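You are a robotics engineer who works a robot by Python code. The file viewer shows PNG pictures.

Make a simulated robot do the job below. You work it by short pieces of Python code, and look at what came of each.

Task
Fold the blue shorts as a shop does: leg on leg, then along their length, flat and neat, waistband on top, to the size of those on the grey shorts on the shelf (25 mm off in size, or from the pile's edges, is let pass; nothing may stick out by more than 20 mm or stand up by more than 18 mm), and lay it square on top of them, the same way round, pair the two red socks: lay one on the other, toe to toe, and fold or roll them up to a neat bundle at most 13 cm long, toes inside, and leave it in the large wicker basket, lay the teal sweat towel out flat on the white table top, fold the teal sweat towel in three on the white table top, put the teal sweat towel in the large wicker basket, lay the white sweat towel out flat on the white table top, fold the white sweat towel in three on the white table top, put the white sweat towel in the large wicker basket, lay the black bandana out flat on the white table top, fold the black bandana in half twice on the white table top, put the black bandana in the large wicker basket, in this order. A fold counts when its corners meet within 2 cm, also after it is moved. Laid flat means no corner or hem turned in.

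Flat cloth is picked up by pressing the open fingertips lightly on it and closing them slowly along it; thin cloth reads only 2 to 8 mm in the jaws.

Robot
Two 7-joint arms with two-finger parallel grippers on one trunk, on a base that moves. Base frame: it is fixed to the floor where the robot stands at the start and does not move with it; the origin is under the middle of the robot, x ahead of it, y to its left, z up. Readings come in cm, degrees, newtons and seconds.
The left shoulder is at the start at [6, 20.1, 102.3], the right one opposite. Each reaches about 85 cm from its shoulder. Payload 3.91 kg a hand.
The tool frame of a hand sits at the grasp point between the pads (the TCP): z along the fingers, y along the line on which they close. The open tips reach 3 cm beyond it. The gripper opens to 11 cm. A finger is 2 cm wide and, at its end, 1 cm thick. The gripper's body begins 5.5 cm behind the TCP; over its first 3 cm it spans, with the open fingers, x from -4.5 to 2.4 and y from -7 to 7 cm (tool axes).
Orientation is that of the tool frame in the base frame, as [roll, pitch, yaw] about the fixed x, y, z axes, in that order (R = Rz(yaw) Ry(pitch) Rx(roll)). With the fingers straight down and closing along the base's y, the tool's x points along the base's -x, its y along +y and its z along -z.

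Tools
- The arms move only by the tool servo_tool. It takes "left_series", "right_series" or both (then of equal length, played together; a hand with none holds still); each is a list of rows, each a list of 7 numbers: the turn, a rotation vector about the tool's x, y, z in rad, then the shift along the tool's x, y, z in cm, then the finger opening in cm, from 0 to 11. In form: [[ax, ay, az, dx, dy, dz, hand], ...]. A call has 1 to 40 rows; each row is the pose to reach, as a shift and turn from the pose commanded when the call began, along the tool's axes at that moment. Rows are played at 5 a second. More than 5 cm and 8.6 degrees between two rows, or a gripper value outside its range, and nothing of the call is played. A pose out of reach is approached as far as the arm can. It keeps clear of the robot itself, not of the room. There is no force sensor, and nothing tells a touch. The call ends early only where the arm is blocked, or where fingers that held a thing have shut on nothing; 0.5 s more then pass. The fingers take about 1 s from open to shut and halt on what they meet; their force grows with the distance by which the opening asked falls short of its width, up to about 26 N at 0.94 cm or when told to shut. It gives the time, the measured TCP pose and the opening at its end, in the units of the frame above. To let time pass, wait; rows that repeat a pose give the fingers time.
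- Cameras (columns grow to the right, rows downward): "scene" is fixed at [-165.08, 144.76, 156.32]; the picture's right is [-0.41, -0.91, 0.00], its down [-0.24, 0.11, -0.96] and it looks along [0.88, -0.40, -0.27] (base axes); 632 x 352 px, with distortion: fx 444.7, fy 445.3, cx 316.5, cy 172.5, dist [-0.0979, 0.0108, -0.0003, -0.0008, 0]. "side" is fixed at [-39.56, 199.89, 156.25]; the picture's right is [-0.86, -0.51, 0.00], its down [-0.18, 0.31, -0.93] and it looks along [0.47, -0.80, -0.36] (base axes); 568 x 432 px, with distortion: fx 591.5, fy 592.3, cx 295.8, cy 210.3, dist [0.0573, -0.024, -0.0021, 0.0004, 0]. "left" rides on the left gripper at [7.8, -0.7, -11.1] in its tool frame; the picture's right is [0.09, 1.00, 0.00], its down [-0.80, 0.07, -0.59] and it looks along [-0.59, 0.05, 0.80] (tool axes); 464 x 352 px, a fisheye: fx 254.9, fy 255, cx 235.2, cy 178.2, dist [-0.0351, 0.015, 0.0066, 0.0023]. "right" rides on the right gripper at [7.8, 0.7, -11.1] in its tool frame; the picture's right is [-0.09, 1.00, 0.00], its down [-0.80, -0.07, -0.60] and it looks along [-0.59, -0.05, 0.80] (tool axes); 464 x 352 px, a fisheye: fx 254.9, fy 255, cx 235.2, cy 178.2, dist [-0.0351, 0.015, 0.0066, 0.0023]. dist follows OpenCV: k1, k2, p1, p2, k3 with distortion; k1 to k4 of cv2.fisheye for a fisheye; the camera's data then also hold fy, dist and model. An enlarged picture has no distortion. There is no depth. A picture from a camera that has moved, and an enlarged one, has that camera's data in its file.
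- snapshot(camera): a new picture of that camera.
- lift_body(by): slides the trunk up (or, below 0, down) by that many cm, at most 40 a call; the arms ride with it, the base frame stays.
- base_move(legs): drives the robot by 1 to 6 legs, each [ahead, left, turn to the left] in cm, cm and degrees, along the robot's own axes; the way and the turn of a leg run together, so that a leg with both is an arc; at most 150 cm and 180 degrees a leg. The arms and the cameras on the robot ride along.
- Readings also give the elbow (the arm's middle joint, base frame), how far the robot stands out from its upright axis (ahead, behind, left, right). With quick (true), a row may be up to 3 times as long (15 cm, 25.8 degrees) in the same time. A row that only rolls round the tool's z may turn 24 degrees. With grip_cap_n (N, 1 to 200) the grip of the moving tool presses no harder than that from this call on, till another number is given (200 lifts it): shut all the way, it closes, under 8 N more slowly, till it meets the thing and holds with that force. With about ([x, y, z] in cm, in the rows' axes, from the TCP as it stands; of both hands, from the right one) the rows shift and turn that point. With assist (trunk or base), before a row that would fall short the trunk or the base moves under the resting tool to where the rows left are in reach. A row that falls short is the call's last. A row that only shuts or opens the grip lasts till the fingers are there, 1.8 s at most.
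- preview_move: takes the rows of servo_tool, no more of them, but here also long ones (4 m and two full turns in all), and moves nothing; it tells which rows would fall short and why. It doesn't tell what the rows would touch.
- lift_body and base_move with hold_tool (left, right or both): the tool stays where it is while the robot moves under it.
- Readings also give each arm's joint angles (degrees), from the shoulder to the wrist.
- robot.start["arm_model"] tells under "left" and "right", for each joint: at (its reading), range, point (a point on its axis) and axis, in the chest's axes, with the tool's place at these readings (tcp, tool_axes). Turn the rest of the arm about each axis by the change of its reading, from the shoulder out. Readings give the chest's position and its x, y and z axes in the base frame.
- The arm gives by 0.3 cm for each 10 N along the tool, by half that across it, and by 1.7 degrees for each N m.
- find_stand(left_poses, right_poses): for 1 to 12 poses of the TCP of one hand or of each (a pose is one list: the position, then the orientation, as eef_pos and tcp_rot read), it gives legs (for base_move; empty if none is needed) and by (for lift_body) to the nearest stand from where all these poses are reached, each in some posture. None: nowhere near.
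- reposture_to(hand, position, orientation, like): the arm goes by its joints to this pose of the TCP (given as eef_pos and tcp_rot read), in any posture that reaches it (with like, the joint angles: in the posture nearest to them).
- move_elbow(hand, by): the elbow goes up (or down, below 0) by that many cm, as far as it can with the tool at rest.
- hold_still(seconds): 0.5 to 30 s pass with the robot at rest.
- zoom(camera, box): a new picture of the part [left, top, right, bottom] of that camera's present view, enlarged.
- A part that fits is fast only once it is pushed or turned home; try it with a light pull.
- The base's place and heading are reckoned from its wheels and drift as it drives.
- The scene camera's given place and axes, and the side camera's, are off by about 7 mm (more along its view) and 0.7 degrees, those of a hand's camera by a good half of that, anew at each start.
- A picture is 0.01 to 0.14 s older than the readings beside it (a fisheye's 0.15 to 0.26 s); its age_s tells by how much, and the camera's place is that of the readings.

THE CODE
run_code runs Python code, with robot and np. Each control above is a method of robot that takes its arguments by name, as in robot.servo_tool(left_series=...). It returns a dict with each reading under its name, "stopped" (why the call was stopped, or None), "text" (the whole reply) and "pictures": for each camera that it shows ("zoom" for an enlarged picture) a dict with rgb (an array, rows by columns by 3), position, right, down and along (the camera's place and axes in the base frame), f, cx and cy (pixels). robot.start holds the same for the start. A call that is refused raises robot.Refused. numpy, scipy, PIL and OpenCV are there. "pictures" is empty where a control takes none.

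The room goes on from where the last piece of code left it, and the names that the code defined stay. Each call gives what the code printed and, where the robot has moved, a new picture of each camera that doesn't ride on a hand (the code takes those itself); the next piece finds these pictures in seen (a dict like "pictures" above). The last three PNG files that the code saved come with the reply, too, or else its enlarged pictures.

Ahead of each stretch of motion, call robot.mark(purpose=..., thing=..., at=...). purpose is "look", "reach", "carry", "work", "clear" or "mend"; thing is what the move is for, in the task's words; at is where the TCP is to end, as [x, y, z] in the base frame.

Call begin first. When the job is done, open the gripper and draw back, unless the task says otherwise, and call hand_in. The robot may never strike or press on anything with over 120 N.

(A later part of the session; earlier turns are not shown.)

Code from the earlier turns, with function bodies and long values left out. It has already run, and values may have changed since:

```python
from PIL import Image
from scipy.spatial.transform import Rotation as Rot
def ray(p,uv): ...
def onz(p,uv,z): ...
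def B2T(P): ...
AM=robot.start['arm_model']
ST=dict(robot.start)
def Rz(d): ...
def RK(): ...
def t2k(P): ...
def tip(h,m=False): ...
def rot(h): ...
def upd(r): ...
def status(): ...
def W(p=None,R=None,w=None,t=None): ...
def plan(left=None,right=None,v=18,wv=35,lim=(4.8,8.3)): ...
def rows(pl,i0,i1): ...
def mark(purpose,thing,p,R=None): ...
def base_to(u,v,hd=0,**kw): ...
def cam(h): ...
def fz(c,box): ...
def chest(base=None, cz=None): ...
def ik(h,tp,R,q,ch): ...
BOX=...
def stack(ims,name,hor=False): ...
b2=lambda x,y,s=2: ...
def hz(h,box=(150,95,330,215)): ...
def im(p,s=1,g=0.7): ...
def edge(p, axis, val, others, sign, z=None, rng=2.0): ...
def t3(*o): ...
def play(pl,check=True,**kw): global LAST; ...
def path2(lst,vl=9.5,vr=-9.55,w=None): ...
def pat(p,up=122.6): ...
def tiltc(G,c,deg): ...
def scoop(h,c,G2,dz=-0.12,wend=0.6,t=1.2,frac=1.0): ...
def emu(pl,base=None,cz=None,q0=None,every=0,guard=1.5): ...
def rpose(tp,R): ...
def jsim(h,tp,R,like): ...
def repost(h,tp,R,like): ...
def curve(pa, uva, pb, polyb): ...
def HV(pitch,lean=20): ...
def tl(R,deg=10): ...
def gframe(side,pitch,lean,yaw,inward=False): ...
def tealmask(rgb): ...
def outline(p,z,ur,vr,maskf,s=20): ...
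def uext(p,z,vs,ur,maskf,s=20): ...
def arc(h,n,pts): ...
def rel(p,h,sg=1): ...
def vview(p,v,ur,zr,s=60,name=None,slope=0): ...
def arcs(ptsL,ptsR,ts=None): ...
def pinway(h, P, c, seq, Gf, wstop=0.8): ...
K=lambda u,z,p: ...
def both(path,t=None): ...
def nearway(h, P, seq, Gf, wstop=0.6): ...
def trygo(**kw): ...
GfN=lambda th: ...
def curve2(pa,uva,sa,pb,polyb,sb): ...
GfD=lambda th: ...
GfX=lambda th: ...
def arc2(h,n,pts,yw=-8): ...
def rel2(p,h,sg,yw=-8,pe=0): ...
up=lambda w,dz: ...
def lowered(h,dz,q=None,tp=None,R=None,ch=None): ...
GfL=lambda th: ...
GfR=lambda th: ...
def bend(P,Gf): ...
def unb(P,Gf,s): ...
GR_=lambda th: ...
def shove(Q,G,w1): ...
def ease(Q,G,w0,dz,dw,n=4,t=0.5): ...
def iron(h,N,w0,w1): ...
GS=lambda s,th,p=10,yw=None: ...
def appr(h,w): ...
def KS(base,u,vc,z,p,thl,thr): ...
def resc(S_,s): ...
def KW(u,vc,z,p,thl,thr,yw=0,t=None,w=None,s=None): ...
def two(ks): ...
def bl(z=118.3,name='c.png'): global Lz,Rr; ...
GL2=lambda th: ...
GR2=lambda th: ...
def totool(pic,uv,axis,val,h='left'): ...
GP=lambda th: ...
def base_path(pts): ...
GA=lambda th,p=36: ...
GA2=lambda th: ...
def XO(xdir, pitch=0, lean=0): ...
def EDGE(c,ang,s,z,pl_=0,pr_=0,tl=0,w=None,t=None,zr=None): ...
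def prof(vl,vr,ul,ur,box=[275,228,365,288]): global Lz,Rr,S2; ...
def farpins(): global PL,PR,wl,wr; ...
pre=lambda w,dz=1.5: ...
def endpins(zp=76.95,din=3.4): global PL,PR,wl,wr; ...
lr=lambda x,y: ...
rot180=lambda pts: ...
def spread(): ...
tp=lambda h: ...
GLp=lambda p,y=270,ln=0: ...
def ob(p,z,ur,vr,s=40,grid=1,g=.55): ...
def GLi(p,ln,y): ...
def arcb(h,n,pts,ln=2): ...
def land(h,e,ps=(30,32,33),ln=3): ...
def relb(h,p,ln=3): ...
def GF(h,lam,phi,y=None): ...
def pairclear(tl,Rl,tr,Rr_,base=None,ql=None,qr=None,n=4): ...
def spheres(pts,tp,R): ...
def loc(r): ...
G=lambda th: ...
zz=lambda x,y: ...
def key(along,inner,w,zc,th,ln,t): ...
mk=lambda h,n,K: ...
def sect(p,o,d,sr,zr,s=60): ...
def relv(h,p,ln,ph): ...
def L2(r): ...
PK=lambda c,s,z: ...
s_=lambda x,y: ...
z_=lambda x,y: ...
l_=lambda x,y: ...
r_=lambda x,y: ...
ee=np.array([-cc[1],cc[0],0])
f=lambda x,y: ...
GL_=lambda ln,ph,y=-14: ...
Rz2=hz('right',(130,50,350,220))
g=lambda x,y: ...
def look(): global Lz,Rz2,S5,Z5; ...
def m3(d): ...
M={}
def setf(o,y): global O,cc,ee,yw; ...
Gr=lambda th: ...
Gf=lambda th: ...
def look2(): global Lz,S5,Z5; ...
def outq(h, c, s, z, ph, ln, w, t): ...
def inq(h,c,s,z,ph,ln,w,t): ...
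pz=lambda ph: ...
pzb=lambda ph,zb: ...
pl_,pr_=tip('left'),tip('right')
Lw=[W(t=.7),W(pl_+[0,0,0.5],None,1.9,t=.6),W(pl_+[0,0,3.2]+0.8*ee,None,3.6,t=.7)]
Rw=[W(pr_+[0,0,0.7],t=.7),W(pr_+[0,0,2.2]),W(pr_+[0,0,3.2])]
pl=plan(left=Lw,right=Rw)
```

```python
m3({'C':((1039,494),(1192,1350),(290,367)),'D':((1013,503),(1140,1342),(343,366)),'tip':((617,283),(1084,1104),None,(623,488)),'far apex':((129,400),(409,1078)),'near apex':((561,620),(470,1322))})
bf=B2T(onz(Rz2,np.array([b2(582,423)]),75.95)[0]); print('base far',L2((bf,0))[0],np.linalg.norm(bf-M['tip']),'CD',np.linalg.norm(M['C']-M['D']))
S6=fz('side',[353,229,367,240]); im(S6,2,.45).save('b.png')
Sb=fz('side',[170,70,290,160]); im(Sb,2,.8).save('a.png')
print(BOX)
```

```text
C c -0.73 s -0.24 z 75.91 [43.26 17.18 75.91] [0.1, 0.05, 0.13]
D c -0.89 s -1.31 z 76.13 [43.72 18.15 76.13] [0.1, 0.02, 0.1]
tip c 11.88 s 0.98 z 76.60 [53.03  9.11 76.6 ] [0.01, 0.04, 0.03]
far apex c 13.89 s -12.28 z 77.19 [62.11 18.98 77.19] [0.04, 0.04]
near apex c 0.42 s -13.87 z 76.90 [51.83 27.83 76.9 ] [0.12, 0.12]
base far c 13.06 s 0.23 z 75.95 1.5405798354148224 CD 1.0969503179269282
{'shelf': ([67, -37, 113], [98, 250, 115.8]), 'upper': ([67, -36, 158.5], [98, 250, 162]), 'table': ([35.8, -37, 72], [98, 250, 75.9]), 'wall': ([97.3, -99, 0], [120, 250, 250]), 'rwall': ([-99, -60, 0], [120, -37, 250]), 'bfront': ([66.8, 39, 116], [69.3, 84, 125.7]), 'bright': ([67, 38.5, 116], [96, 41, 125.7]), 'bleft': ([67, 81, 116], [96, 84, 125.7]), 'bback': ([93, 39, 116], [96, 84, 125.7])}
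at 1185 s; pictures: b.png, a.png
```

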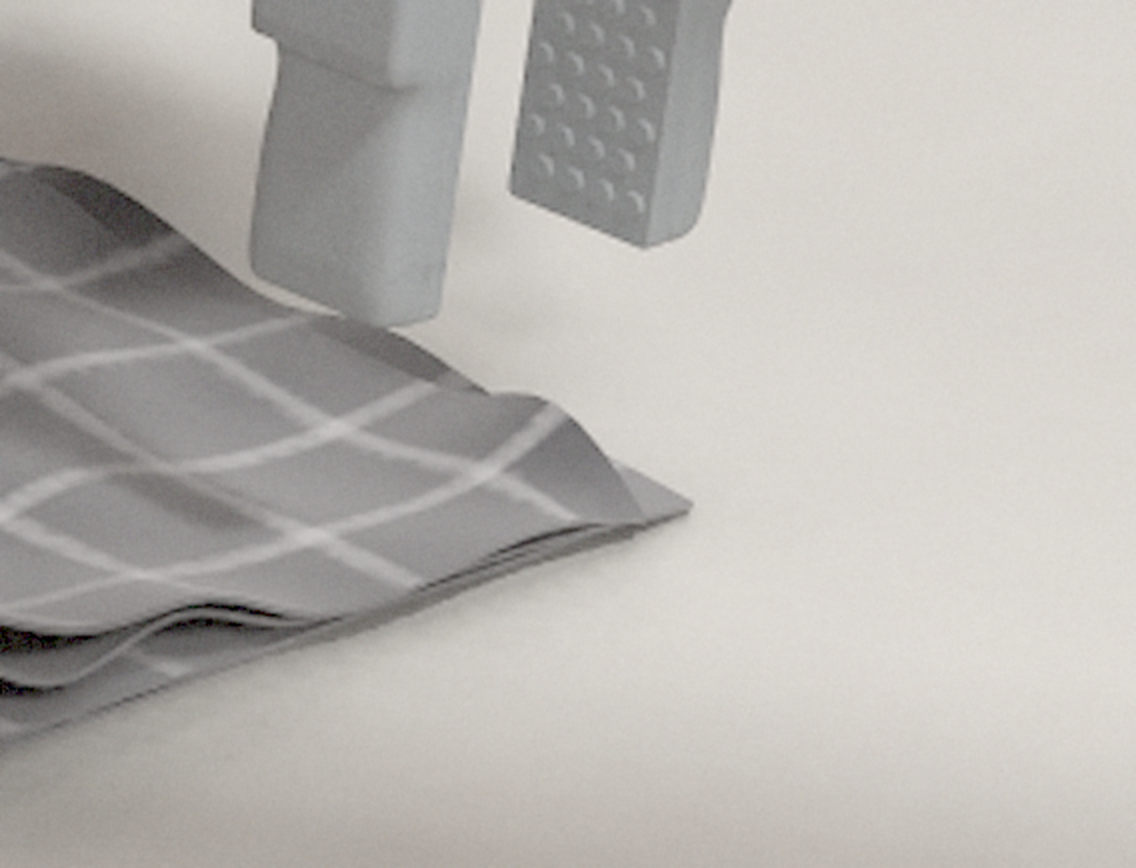

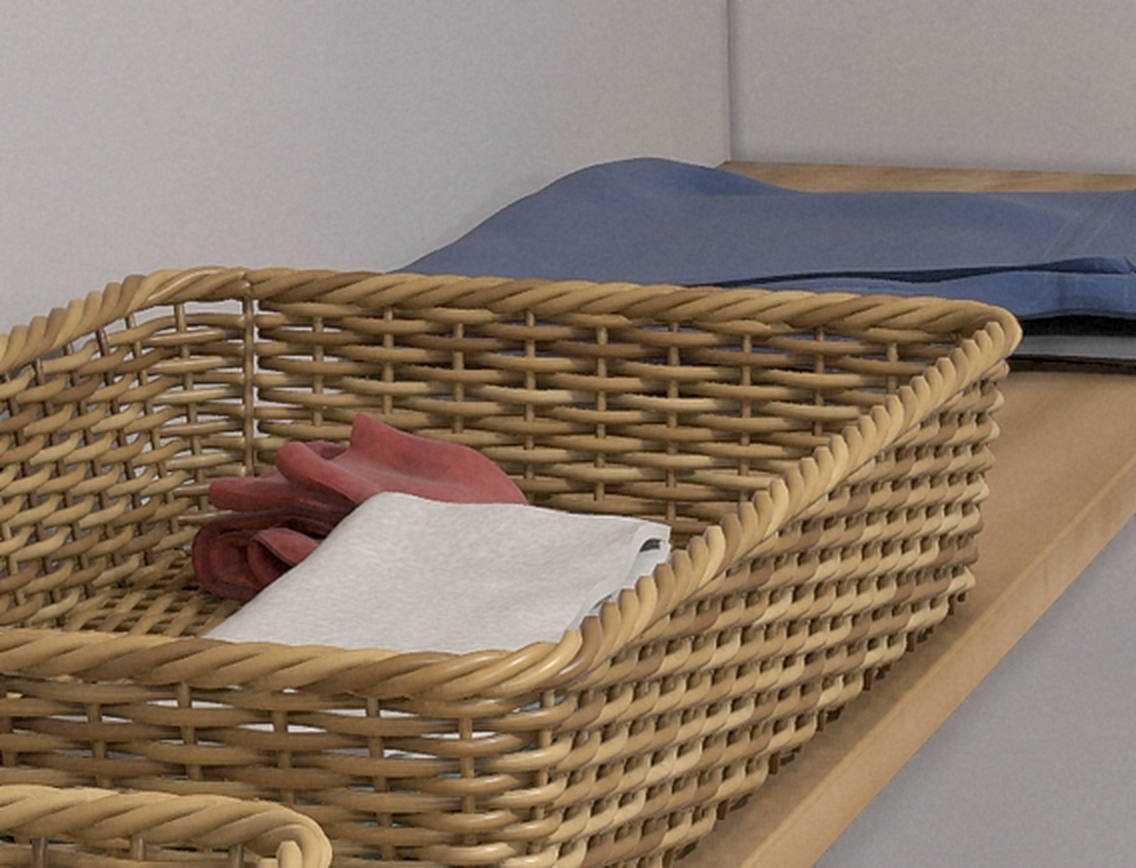

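```python
O0,y0=(43.73,16.57),-34.; O1,y1=(31.97,27.4),-90.
def frame_at(f):
    # pose of the packet frame at share f of the slide (its middle goes straight)
    cen=lambda o,y:np.array(o)+(Rz(y)@[6.3,3.0,0])[:2]
    y=y0+(y1-y0)*f; m=cen(O0,y0)*(1-f)+cen(O1,y1)*f
    setf(m-(Rz(y)@[6.3,3.0,0])[:2],y)
pinL=lambda t=None:outq('left',0.3,-1.15,76.3,0,3,3.4,t)
pinR=lambda t=None:outq('right',12.2,-0.55,76.3,0,2,3.8,t)
frame_at(0)
Lw=[W(pinL()['p']+[0,0,1.0],pinL()['R'],3.4,.8),pinL(.6),W(),W()]
Rw=[outq('right',11.6,-0.1,77.5,14,2,3.8,.8),outq('right',11.6,-0.1,pzb(14,76.15),14,2,3.8,.6),outq('right',12.2,-0.45,pzb(14,76.18),14,2,3.8,.8),pinR(.8)]
for f in (0.08,0.2):
    frame_at(f); Lw.append(pinL(.7)); Rw.append(pinR(.7))
pl=plan(left=Lw,right=Rw); emu(pl,guard=1.0)
La,Ra=list(Lw),list(Rw)
for f in np.linspace(.3,1,8):
    frame_at(f); La.append(pinL(.45)); Ra.append(pinR(.45))
pa=plan(left=La,right=Ra); qe=emu(pa,guard=None); print(robot.preview_move(**rows({h:tuple(x[::2] for x in v) for h,v in pa.items()},0,40))['text'][:400])
frame_at(0.2)
```

```text
left rows 24 q [ -3.  59.  35. 114. -73.  49.  46.] elbow [ 42.  46. 119.] wrist [ 42.  22. 100.] err 0.01 {}
right rows 24 q [ 14.  57.  37. 104. -66.  56. -72.] elbow [ 40. -12. 117.] wrist [ 52.  11. 100.] err 0.04 {'table': 7.5}
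arm-arm 2.6
left rows 42 q [  6.  53.  37. 134. -83.  45.  14.] elbow [ 40.  51. 121.] wrist [ 35.  28. 100.] err 0.01 {}
right rows 42 q [ -3.  49.  28. 135. -79.  38.  12.] elbow [ 39.  -5. 124.] wrist [ 34.  14. 100.] err 0.04 {'table': 7.5}
arm-arm 2.6
Traceback (most recent call last):
  File "code448", line 18, in <module>
    pa=plan(left=La,right=Ra); qe=emu(pa,guard=None); print(robot.preview_move(**rows({h:tuple(x[::2] for x in v) for h,v in pa.items()},0,40))['text'][:400])
                                                                                 ~~~~^^^^^^^^^^^^^^^^^^^^^^^^^^^^^^^^^^^^^^^^^^^^^^^^^^^^^^^^^
  File "code9", line 68, in rows
    kw[h+'_series']=[[*map(float,Rot.from_matrix(R0.T@Rk[i]).as_rotvec()),*map(float,R0.T@(pk[i]-p0)),float(np.clip(ww[i],0,11))] for i in range(i0,i1)]
                                                      ~~^^^
IndexError: index 21 is out of bounds for axis 0 with size 21
at 1185 s; pictures: none, as the robot has not moved
```

```python
print(robot.preview_move(**rows({h:tuple(x[::2] for x in v) for h,v in pa.items()},0,21))['text'][:300])
frame_at(1); print((GF('left',3,0)-gframe(1,0,3,0)).round(3).max(),(GF('right',2,0)-gframe(-1,0,2,0)).round(3).max(),(GF('left',6,50)-gframe(1,50,6,0)).round(3).max())
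for cz,bu in ((102.4,7.1),(114.3,7.1),(114.3,-3)):
  for p in (45,60):
    print('--',cz,bu,p)
    for h,c in (('left',0.3),('right',12.2)):
        q=qe[h].copy(); ch=chest((bu,21.3,-0.5),cz)
        for a in np.linspace(0,1,12):
            q,e,pts=ik(h,PK(c,-2.5,74.5),GF(h,3+4*a,p*a),q,ch)
        print(h,q.round(0),round(e,2),'elbow',pts[3].round(0),'wrist',pts[5].round(0))
print(np.array(AM['left']['range']).T)
frame_at(0.2)
```

```text
every row is in reach
-0.0 -0.0 0.0
-- 102.4 7.1 45
left [ -17.   90.   19.  150. -146.  106.   85.] 0.0 elbow [ 45.  32. 106.] wrist [18. 30. 91.]
right [ -23.   88.   16.  150. -145.  102.   89.] 0.0 elbow [ 44.  12. 108.] wrist [18. 12. 91.]
-- 102.4 7.1 60
left [ -41.  103.   10.  145. -132.  115.  112.] 0.04 elbow [ 38.  18. 103.] wrist [14. 30. 86.]
right [ -41.  102.    9.  145. -134.  115.  110.] 0.05 elbow [ 38.  24. 103.] wrist [14. 12. 86.]
-- 114.3 7.1 45
left [  -8.  108.    5.  132. -164.  105.   82.] 0.04 elbow [ 45.  33. 106.] wrist [18. 30. 91.]
right [  -9.  107.    5.  132. -164.  104.   82.] 0.04 elbow [ 45.   9. 107.] wrist [18. 12. 91.]
-- 114.3 7.1 60
left [ -30.  118.    1.  124. -148.  115.  104.] 1.03 elbow [ 39.  22. 105.] wrist [15. 30. 86.]
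right [ -29.  118.    0.  124. -149.  115.  102.] 0.83 elbow [ 39.  20. 104.] wrist [15. 13. 86.]
-- 114.3 -3 45
left [ -13.   91.   -2.  125. -164.   80.   84.] 0.33 elbow [ 36.  34. 116.] wrist [18. 30. 91.]
right [ -14.   91.   -2.  125. -164.   79.   84.] 0.36 elbow [ 36.   9. 116.] wrist [18. 12. 91.]
-- 114.3 -3 60
left [ -16.  104.   -5.  120. -164.  100.   89.] 0.04 elbow [ 35.  30. 110.] wrist [14. 30. 86.]
right [ -17.  104.   -5.  120. -164.  100.   89.] 0.04 elbow [ 34.  13. 110.] wrist [14. 12. 86.]
[[-129.  -84. -147.    2. -164. -115. -172.]
 [ 129.  118.  147.  152.  164.  115.  172.]]
at 1185 s; pictures: scene, side
```

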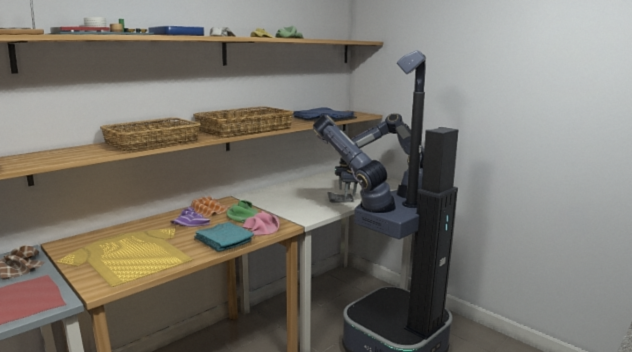

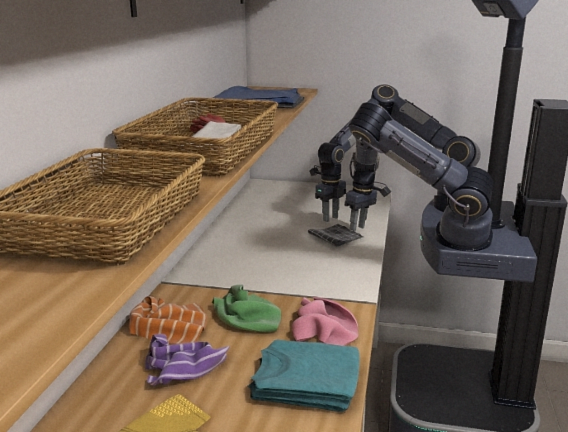

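```python
mark('carry','black bandana',Lw[-1]['p'],Lw[-1]['R'])
try: play(pl)
except RuntimeError as e: print(e)
status()
S5=fz('side',[308,208,378,258]); Lz=hz('left',(130,60,360,220)); Rz2=hz('right',(130,50,350,220))
im(S5,2,.5).save('a.png'); stack([im(Lz,1.5,.5),im(Rz2,1.5,.5)],'b.png',hor=True)
```

```text
t 1190.4 base [ 7.12 21.27] -0.5 chest z 102.44
  left tip [43.21 20.79 76.3 ] dev [ 0.04 -0.01  0.  ] 0.22 w 3.43 elbow [ 42.17  46.   119.3 ] q [-3.1, 59.0, 34.7, 114.3, -73.0, 49.5, 46.6]
  right tip [51.15 12.17 76.29] dev [-0.12  0.09 -0.01] 0.36 w 3.62 elbow [ 40.31 -11.79 117.3 ] q [14.5, 57.1, 37.2, 104.0, -65.5, 55.4, -72.1]
at 1190 s; pictures: scene, side, a.png, b.png
```

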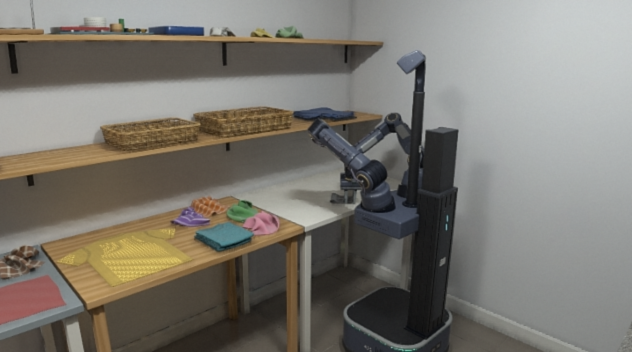

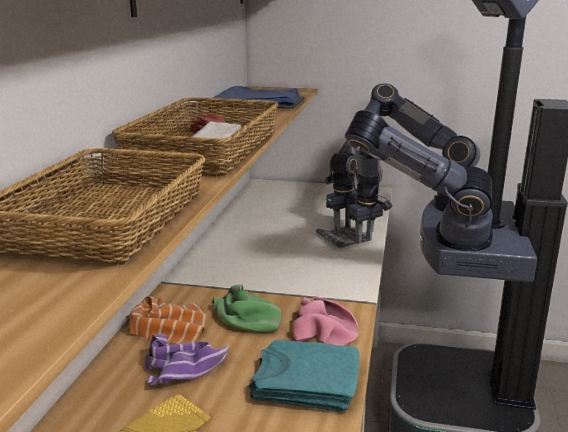

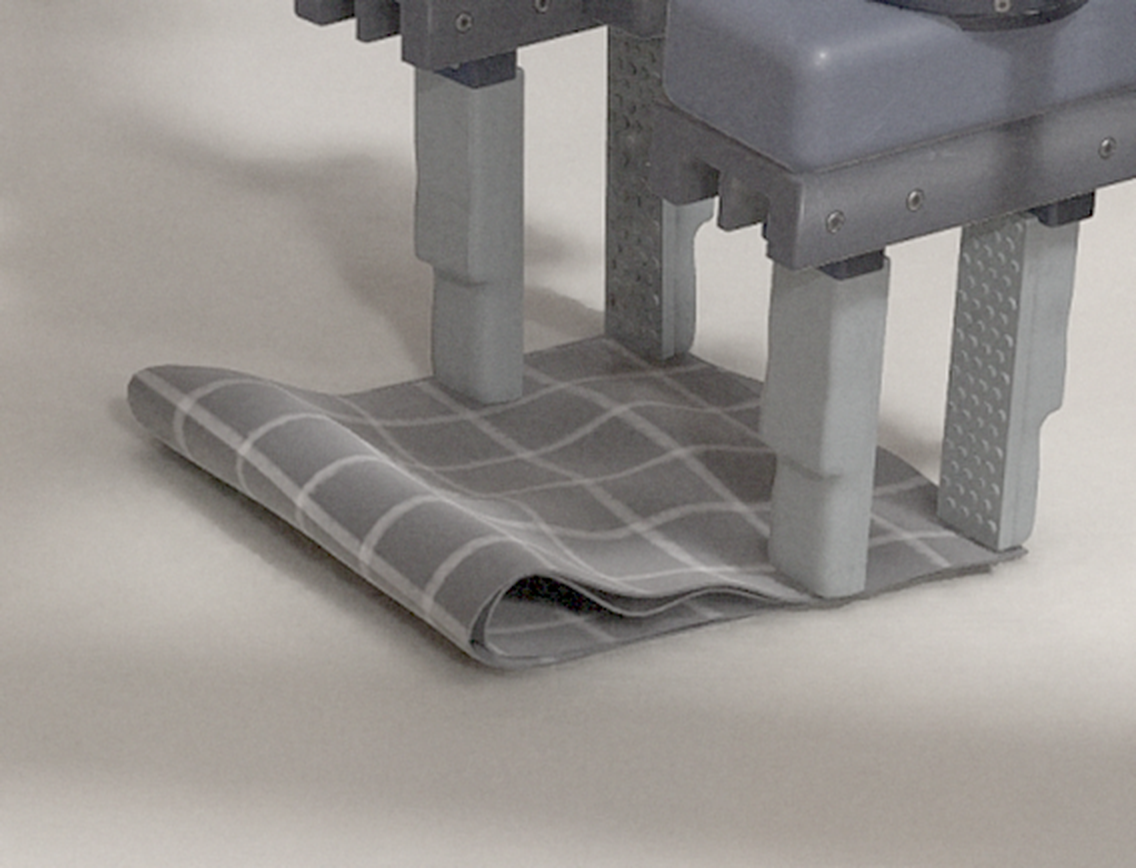

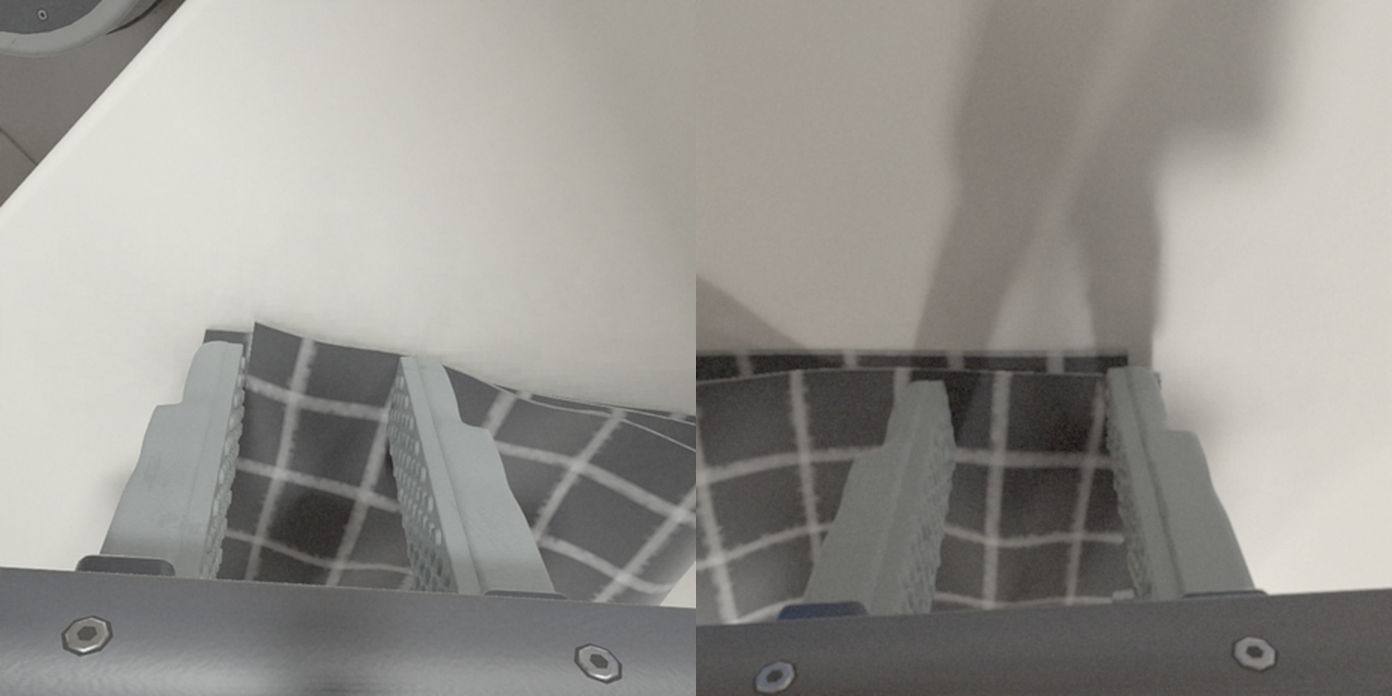

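```python
def oz(p,x,y,z,s=1.5): return L2((B2T(onz(p,np.array([b2(x,y,s)]),z)[0]),0))[0]
print('base far',oz(Rz2,1128-696,352,75.95),'| tip',oz(Rz2,1161-696,374,76.15))
print('C',L2(t3((S5,b2(1029,552)),(Lz,b2(207,329,1.5))))[0],'| D',oz(Lz,256,322,76.3),'| B',oz(S5,992,573,75.95,2))
print(edge(Lz,0,35.87,[22,24,26,28],1))
```

```text
base far c 13.20 s 0.01 z 75.95 | tip c 12.68 s 0.76 z 76.15
C c -0.79 s -0.23 z 75.93 | D c -1.25 s -1.37 z 76.30 | B c -1.21 s -1.57 z 75.95
[]
at 1190 s; pictures: none, as the robot has not moved
```

```python
Lw,Rw=[],[]
for f in np.linspace(.3,1,8):
    frame_at(f); Lw.append(pinL(.45)); Rw.append(pinR(.45))
pl=plan(left=Lw,right=Rw); emu(pl,guard=1.0)
mark('carry','black bandana',Lw[-1]['p'],Lw[-1]['R'])
try: play(pl)
except RuntimeError as e: print(e)
status()
S5=fz('side',[335,215,405,267]); Lz=hz('left',(130,60,360,220)); Rz2=hz('right',(130,50,350,220))
im(S5,2,.5).save('a.png'); stack([im(Lz,1.5,.5),im(Rz2,1.5,.5)],'b.png',hor=True)
```

```text
left rows 20 q [  6.  53.  37. 134. -83.  45.  14.] elbow [ 40.  51. 121.] wrist [ 35.  28. 100.] err 0.01 {}
right rows 20 q [ -3.  49.  28. 134. -79.  38.  12.] elbow [ 39.  -5. 124.] wrist [ 34.  14. 100.] err 0.03 {}
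arm-arm 2.8
t 1195.5 base [ 7.11 21.26] -0.5 chest z 102.52
  left tip [34.89 27.12 76.3 ] dev [0.07 0.02 0.  ] 0.3 w 3.43 elbow [ 40.09  50.65 120.9 ] q [4.9, 52.9, 36.4, 134.1, -83.4, 44.7, 14.7]
  right tip [34.38 15.32 76.21] dev [-0.04  0.12 -0.09] 0.37 w 3.62 elbow [ 38.55  -5.33 123.5 ] q [-2.3, 49.5, 28.5, 135.0, -81.1, 38.3, 13.8]
at 1196 s; pictures: scene, side, a.png, b.png
```

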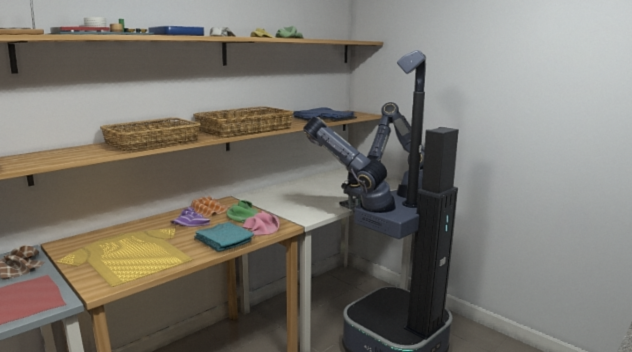

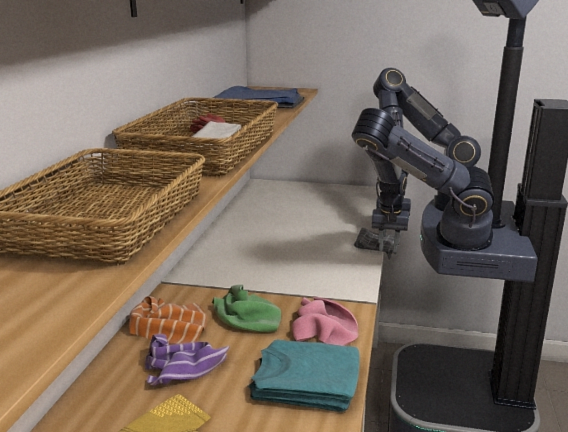

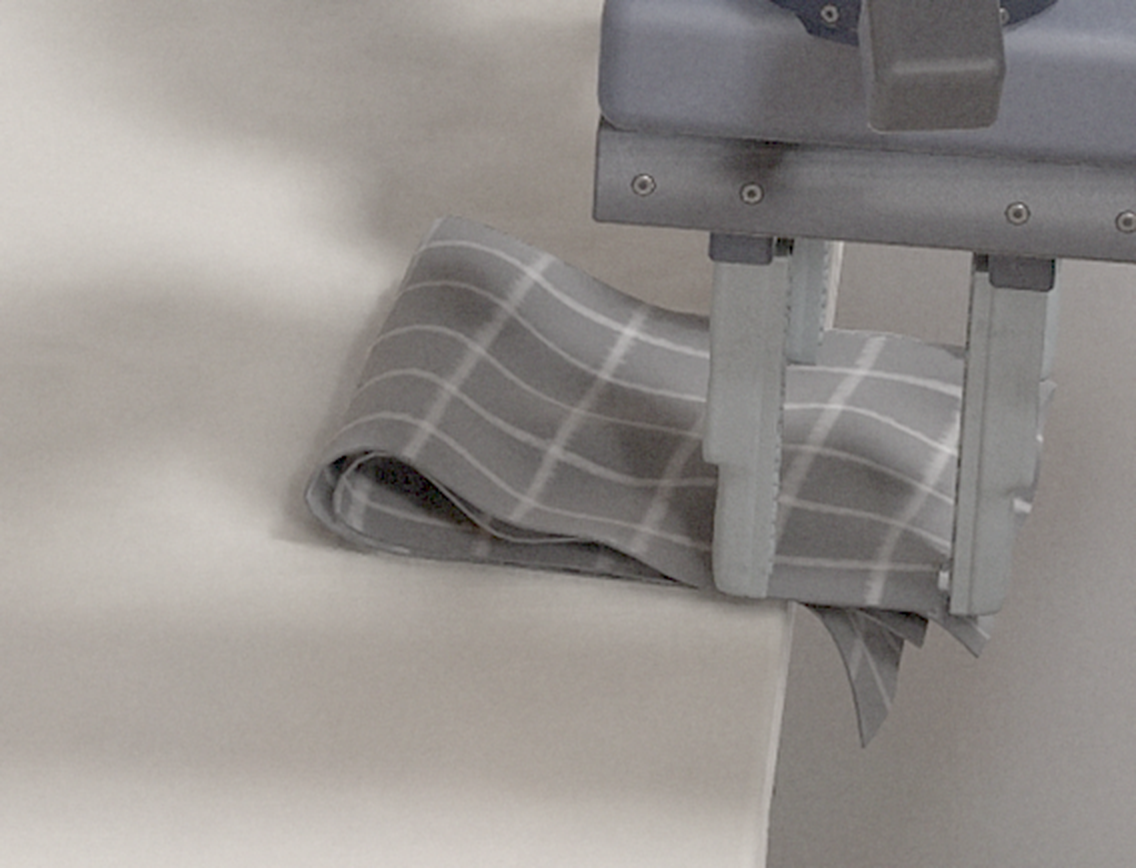

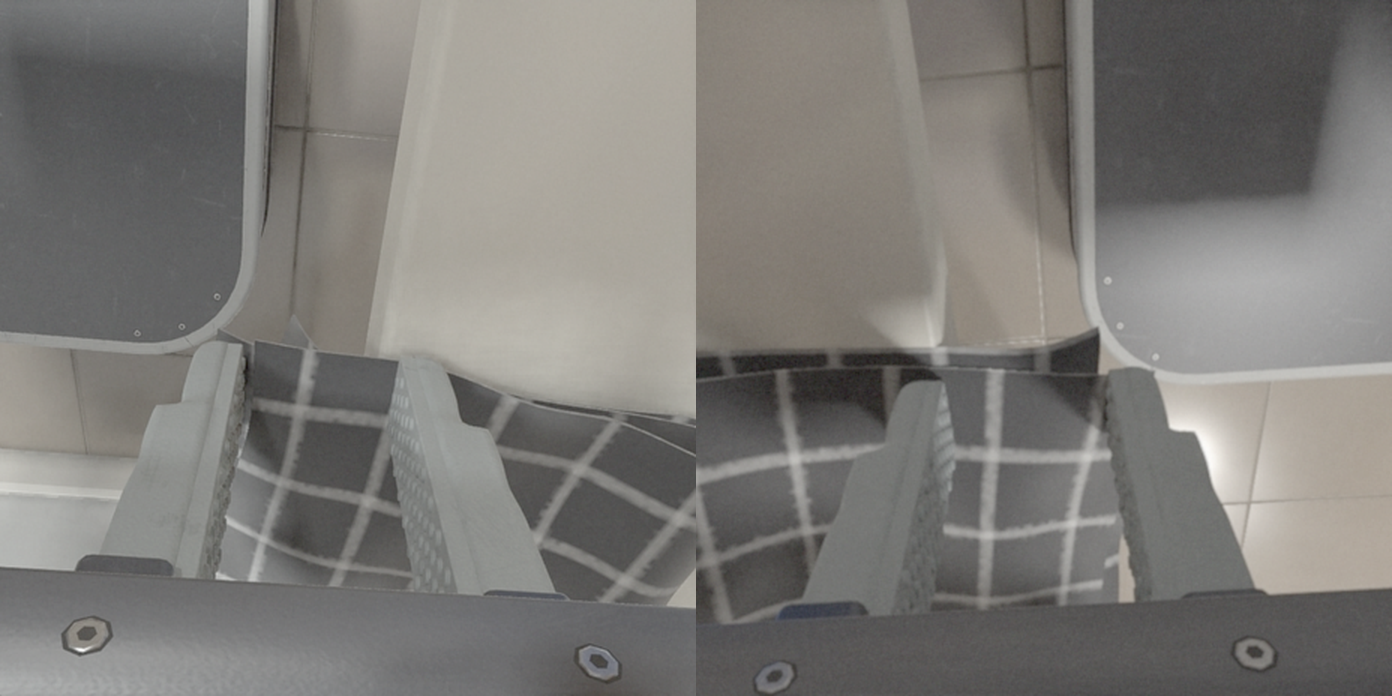

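```python
for k,a,b in [('A',(863,747),(293,317)),('C',(978,657),(219,328)),('D',(936,613),(254,341))]:
    print(k,t3((S5,b2(*a)),(Lz,b2(*b,1.5))))
for k,a in [('B',(921,645)),('A mid',(843,655)),('A root',(806,606))]:
    d=ray(S5,np.array([b2(*a)]))[0]; P0=B2T(S5['position']); d=B2T(S5['position']+d)-P0; print(k,P0+d*(28.2-P0[1])/d[1])
for z in (75.5,75,74.5,74): print('far base',z,B2T(onz(Rz2,np.array([b2(1098-696,326,1.5)]),z)[0]))
print('edge L',[B2T(onz(Lz,np.array([b2(x,y,1.5)]),75.85)[0]) for x,y in((367,345),(395,150))],'edge R',[B2T(onz(Rz2,np.array([b2(x-696,y,1.5)]),75.85)[0]) for x,y in((945,335),(930,150))])
Z5=fz('scene',[335,192,375,220]); S6=fz('side',[374,238,400,264]); stack([im(S6,2,.5),im(Z5,2,.6)],'a.png')
stack([im(hz('left',(175,85,255,150)),1.5,.5),im(hz('right',(225,85,305,150)),1.5,.5)],'b.png',hor=True)
```

```text
A (array([34.31, 27.06, 72.63]), [0.16, 0.16])
C (array([32.36, 27.86, 75.16]), [0.01, 0.01])
D (array([33.25, 28.12, 76.15]), [0.04, 0.04])
B [33.46 28.2  75.48]
A mid [34.96 28.2  75.13]
A root [35.73 28.2  76.12]
far base 75.5 [32.61 13.65 75.5 ]
far base 75 [32.58 13.88 75.  ]
far base 74.5 [32.55 14.12 74.5 ]
far base 74 [32.51 14.35 74.  ]
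edge L [array([35.91, 28.1 , 75.85]), array([35.86, 32.32, 75.85])] edge R [array([36.11, 13.42, 75.85]), array([35.78,  9.6 , 75.85])]
at 1196 s; pictures: a.png, b.png
```

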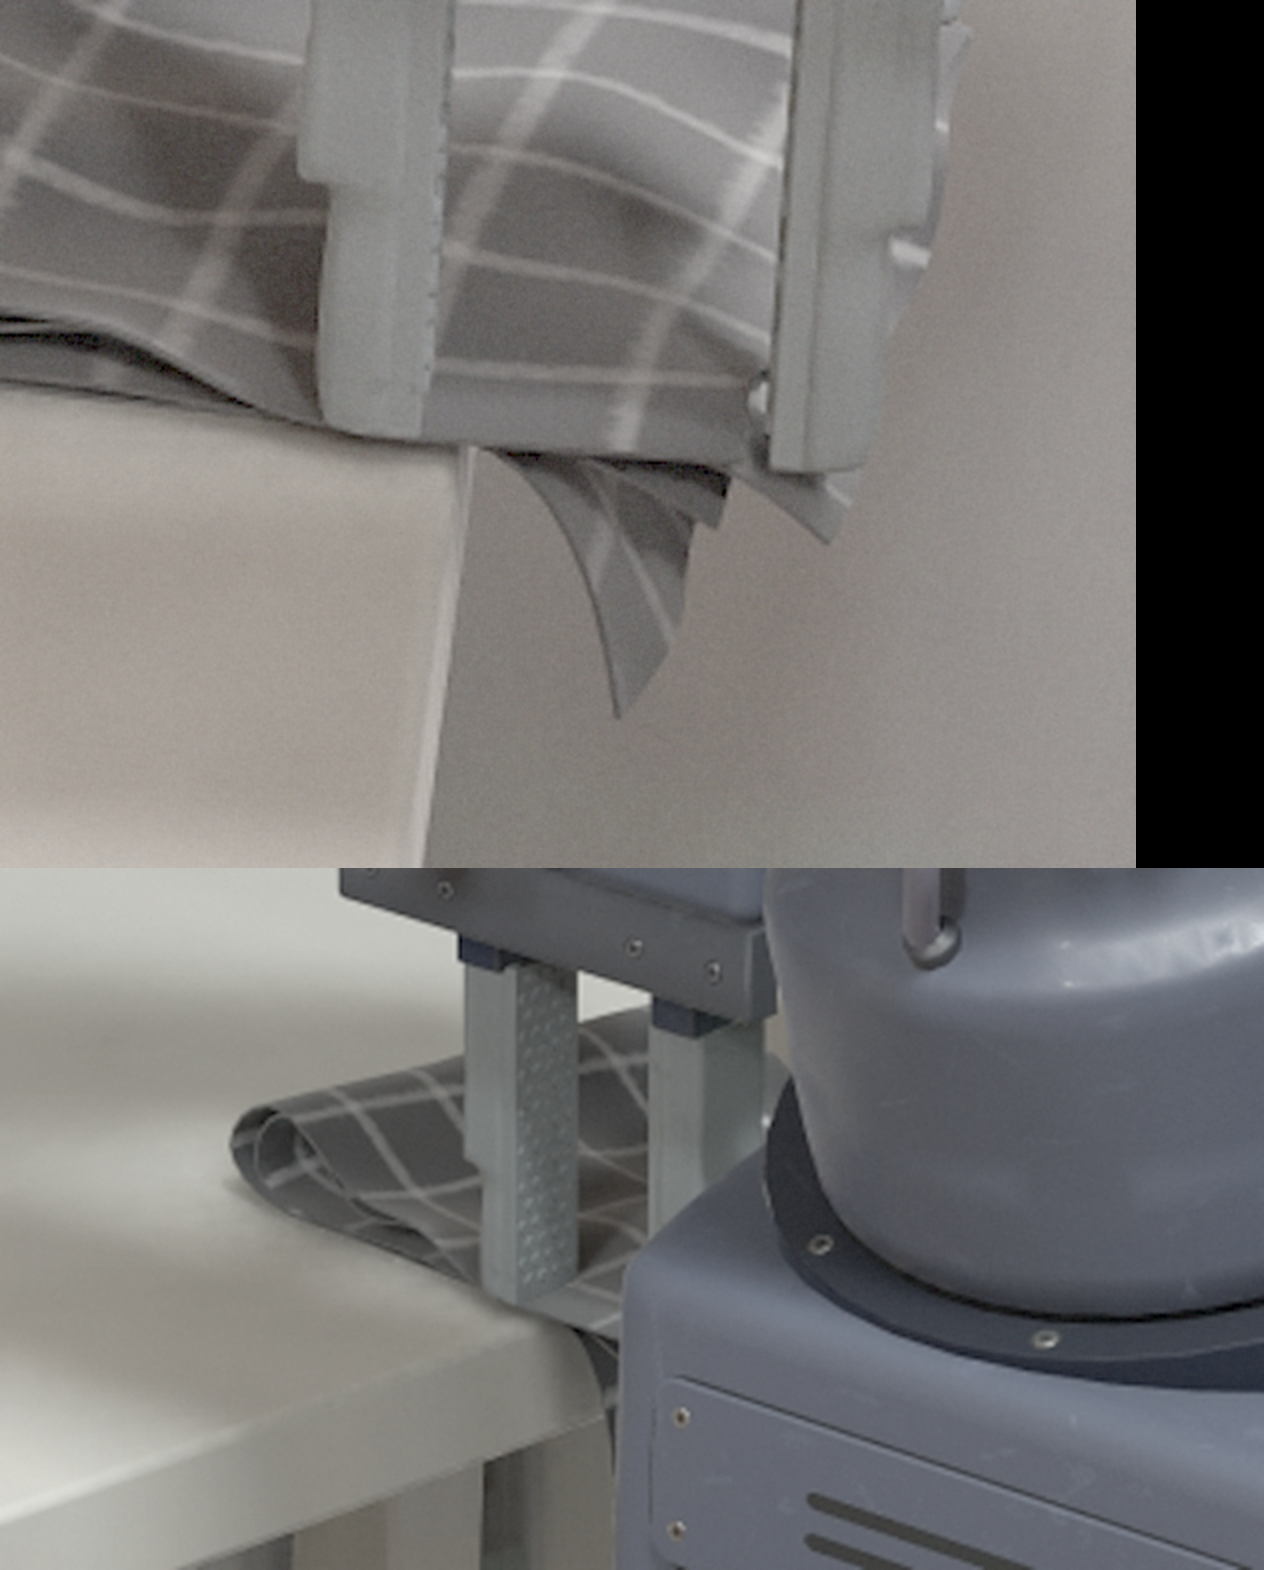

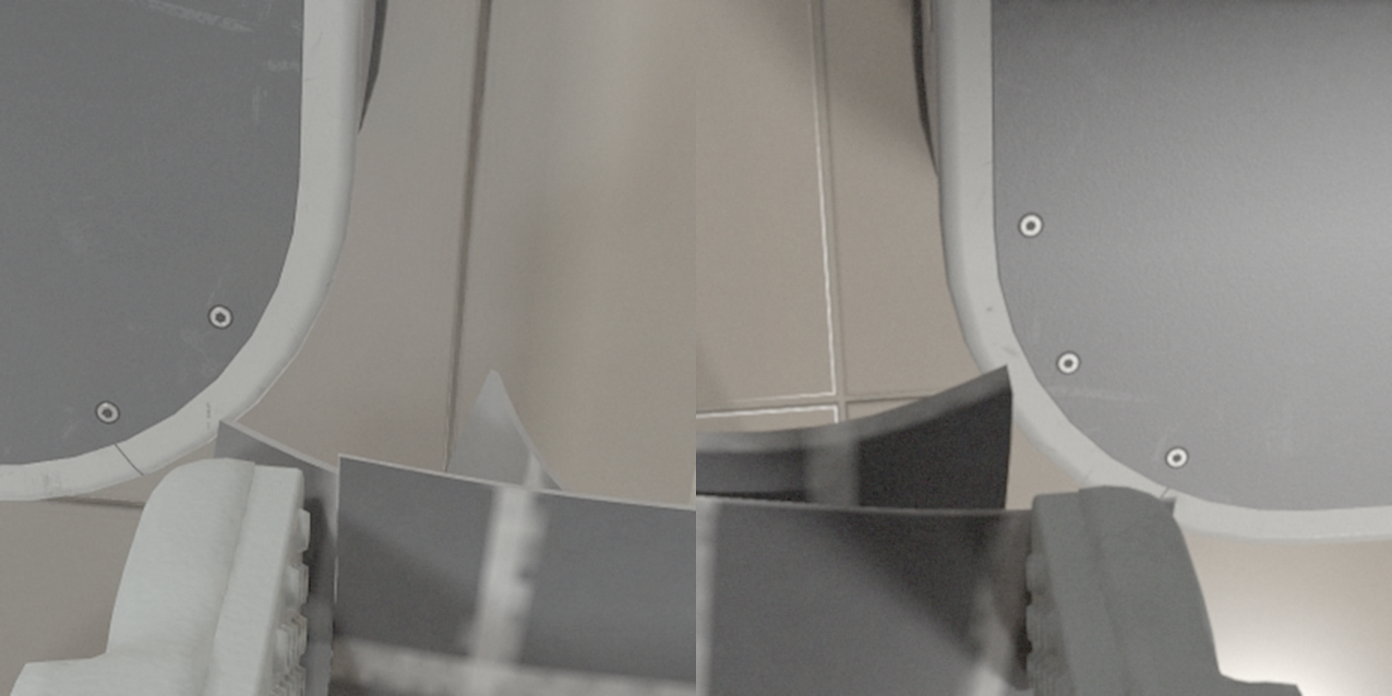

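```python
for cz,bu in ((102.4,-18),(102.4,-24),(102.4,-30)):
  for p in (75,):
    print('--',cz,bu,p)
    for h,c in (('left',0.3),('right',12.2)):
        q=np.array(ST[h+'_joint angles'])
        for b_ in np.linspace(7.1,bu,8): q,e,pts=ik(h,tip(h)+[0,0,3],rot(h),q,chest((b_,21.3,-0.5),cz))
        ch=chest((bu,21.3,-0.5),cz); q1=q.round(0)
        for a in np.linspace(0,1,14):
            q,e,pts=ik(h,PK(c,-2.5,79-4.5*a),GF(h,3+4*a,p*a),q,ch)
        print(h,q1,'->',q.round(0),round(e,2),'elbow',pts[3].round(0),'wrist',pts[5].round(0))
print(robot.find_stand(left_poses=[[*map(float,t2k(PK(.3,-2.5,74.5)-3*GF('left',7,75)[:,2])),*map(float,Rot.from_matrix(RK().T@GF('left',7,75)).as_euler('xyz',degrees=True))]],right_poses=[[*map(float,t2k(PK(12.2,-2.5,74.5)-3*GF('right',7,75)[:,2])),*map(float,Rot.from_matrix(RK().T@GF('right',7,75)).as_euler('xyz',degrees=True))]])['text'])
Image.fromarray(robot.snapshot(camera='scene')['pictures']['scene']['rgb']).resize((1264,704)).save('a.png')
```

```text
-- 102.4 -18 75
left [ 11.  63.  41.  83. -61.  65. -37.] -> [ -25.   83.  -16.  116. -164.   87.   92.] 0.05 elbow [ 18.  29. 111.] wrist [12. 30. 81.]
right [  6.  62.  35.  83. -57.  62. -39.] -> [ -26.   84.  -16.  116. -164.   86.   92.] 0.05 elbow [ 18.  13. 111.] wrist [12. 12. 81.]
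-- 102.4 -24 75
left [  8.  69.  41.  67. -60.  70. -46.] -> [ -29.   84.  -24.  107. -164.   75.   98.] 0.05 elbow [ 11.  27. 112.] wrist [12. 30. 81.]
right [  4.  68.  35.  67. -56.  68. -48.] -> [ -31.   84.  -25.  106. -164.   74.   99.] 0.05 elbow [ 11.  16. 112.] wrist [12. 12. 81.]
-- 102.4 -30 75
left [  3.  78.  41.  45. -59.  77. -58.] -> [ -32.   87.  -32.   96. -164.   63.  104.] 0.23 elbow [  5.  25. 110.] wrist [12. 30. 81.]
right [ -0.  77.  36.  44. -55.  76. -59.] -> [ -33.   87.  -33.   95. -164.   62.  104.] 0.24 elbow [  4.  17. 110.] wrist [12. 12. 81.]
legs: [[-15.0, 0.0, 0.0]]
by: 10.0
at 1196 s; pictures: scene, side, a.png
```

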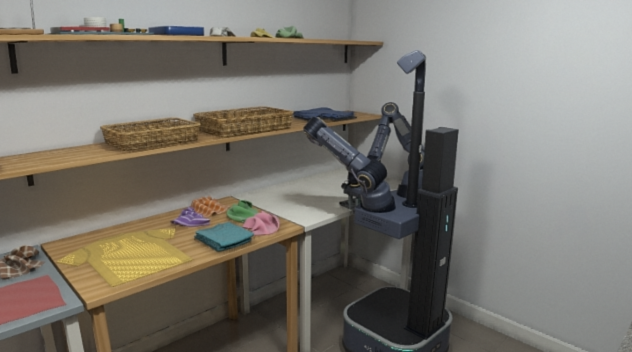

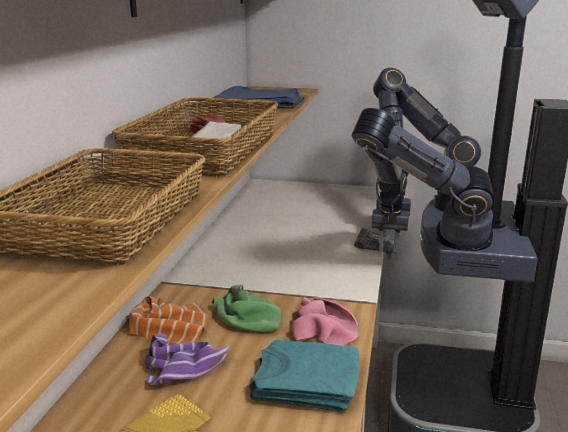

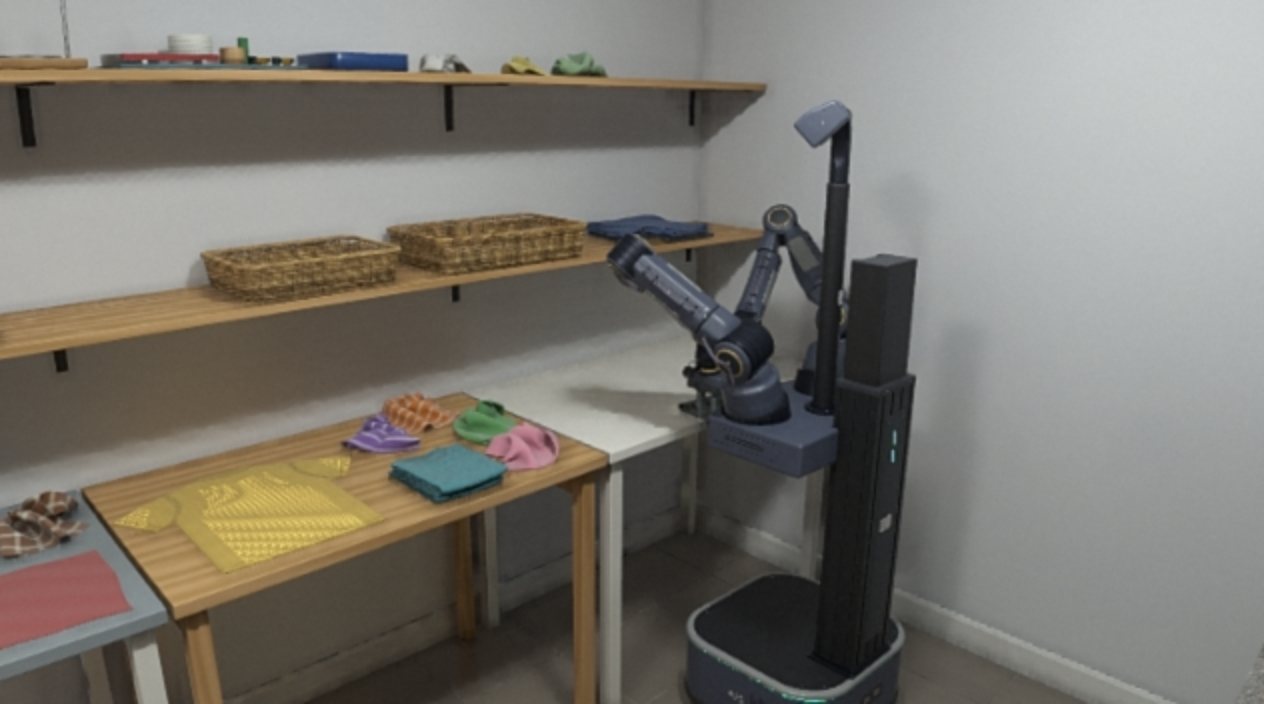

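```python
frame_at(1)
Lw=[W(tip('left')+[0,0,0.8],t=.5),W(PK(0.0,-1.5,80.0),GF('left',6,8),5.0,.7)]
Rw=[W(tip('right')+[0,0,0.8],t=.5),W(PK(12.4,-1.5,80.0),GF('right',6,8),5.0,.7)]
pl=plan(left=Lw,right=Rw); emu(pl,guard=1.0)
mark('reach','black bandana',Lw[-1]['p'],Lw[-1]['R']); play(pl)
La,Ra_=cam('left'),cam('right')
ea=(edge(La,0,35.87,[30,33,36,39,42],1),edge(Ra_,0,35.87,[0,3,6,9,12],1)); print(ea)
r=base_to(-21,21.3,0,hold_tool='both'); print(r['stopped']); status()
Lb,Rb=cam('left'),cam('right')
eb=(edge(Lb,0,35.87,[30,33,36,39,42],1),edge(Rb,0,35.87,[0,3,6,9,12],1)); print(eb)
S5=fz('side',[335,215,405,267]); Lz=hz('left',(130,60,360,220)); Rz2=hz('right',(130,50,350,220))
im(S5,2,.5).save('a.png'); stack([im(Lz,1.5,.5),im(Rz2,1.5,.5)],'b.png',hor=True)
```

```text
left rows 8 q [  4.  44.  41. 143. -90.  43.  26.] elbow [ 37.  51. 125.] wrist [ 30.  30. 103.] err 0.05 {}
right rows 8 q [ -4.  39.  32. 143. -88.  35.  24.] elbow [ 34.  -7. 127.] wrist [ 30.  13. 103.] err 0.03 {}
arm-arm 2.8
(array([[30.  , 35.42,  4.72],
       [33.  , 35.47,  6.67]]), array([[ 9.  , 35.42,  6.68],
       [12.  , 36.12,  6.29]]))
None
t 1204.4 base [-20.47  21.8 ] 0.2 chest z 102.39
  left tip [33.76 27.69 79.84] dev [0. 0. 0.] 0.0 w 4.82 elbow [ 13.73  53.12 116.2 ] q [11.3, 60.3, 40.3, 88.2, -66.1, 55.9, -34.1]
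  right tip [33.72 15.36 79.81] dev [0. 0. 0.] 0.0 w 5.04 elbow [ 13.37  -8.64 118.2 ] q [8.7, 57.0, 33.6, 89.1, -60.2, 51.2, -37.0]
(array([[30.  , 36.42,  3.04],
       [33.  , 35.77,  6.9 ]]), array([[ 9.  , 35.92,  6.62],
       [12.  , 35.92,  7.65]]))
at 1204 s; pictures: scene, side, a.png, b.png
```

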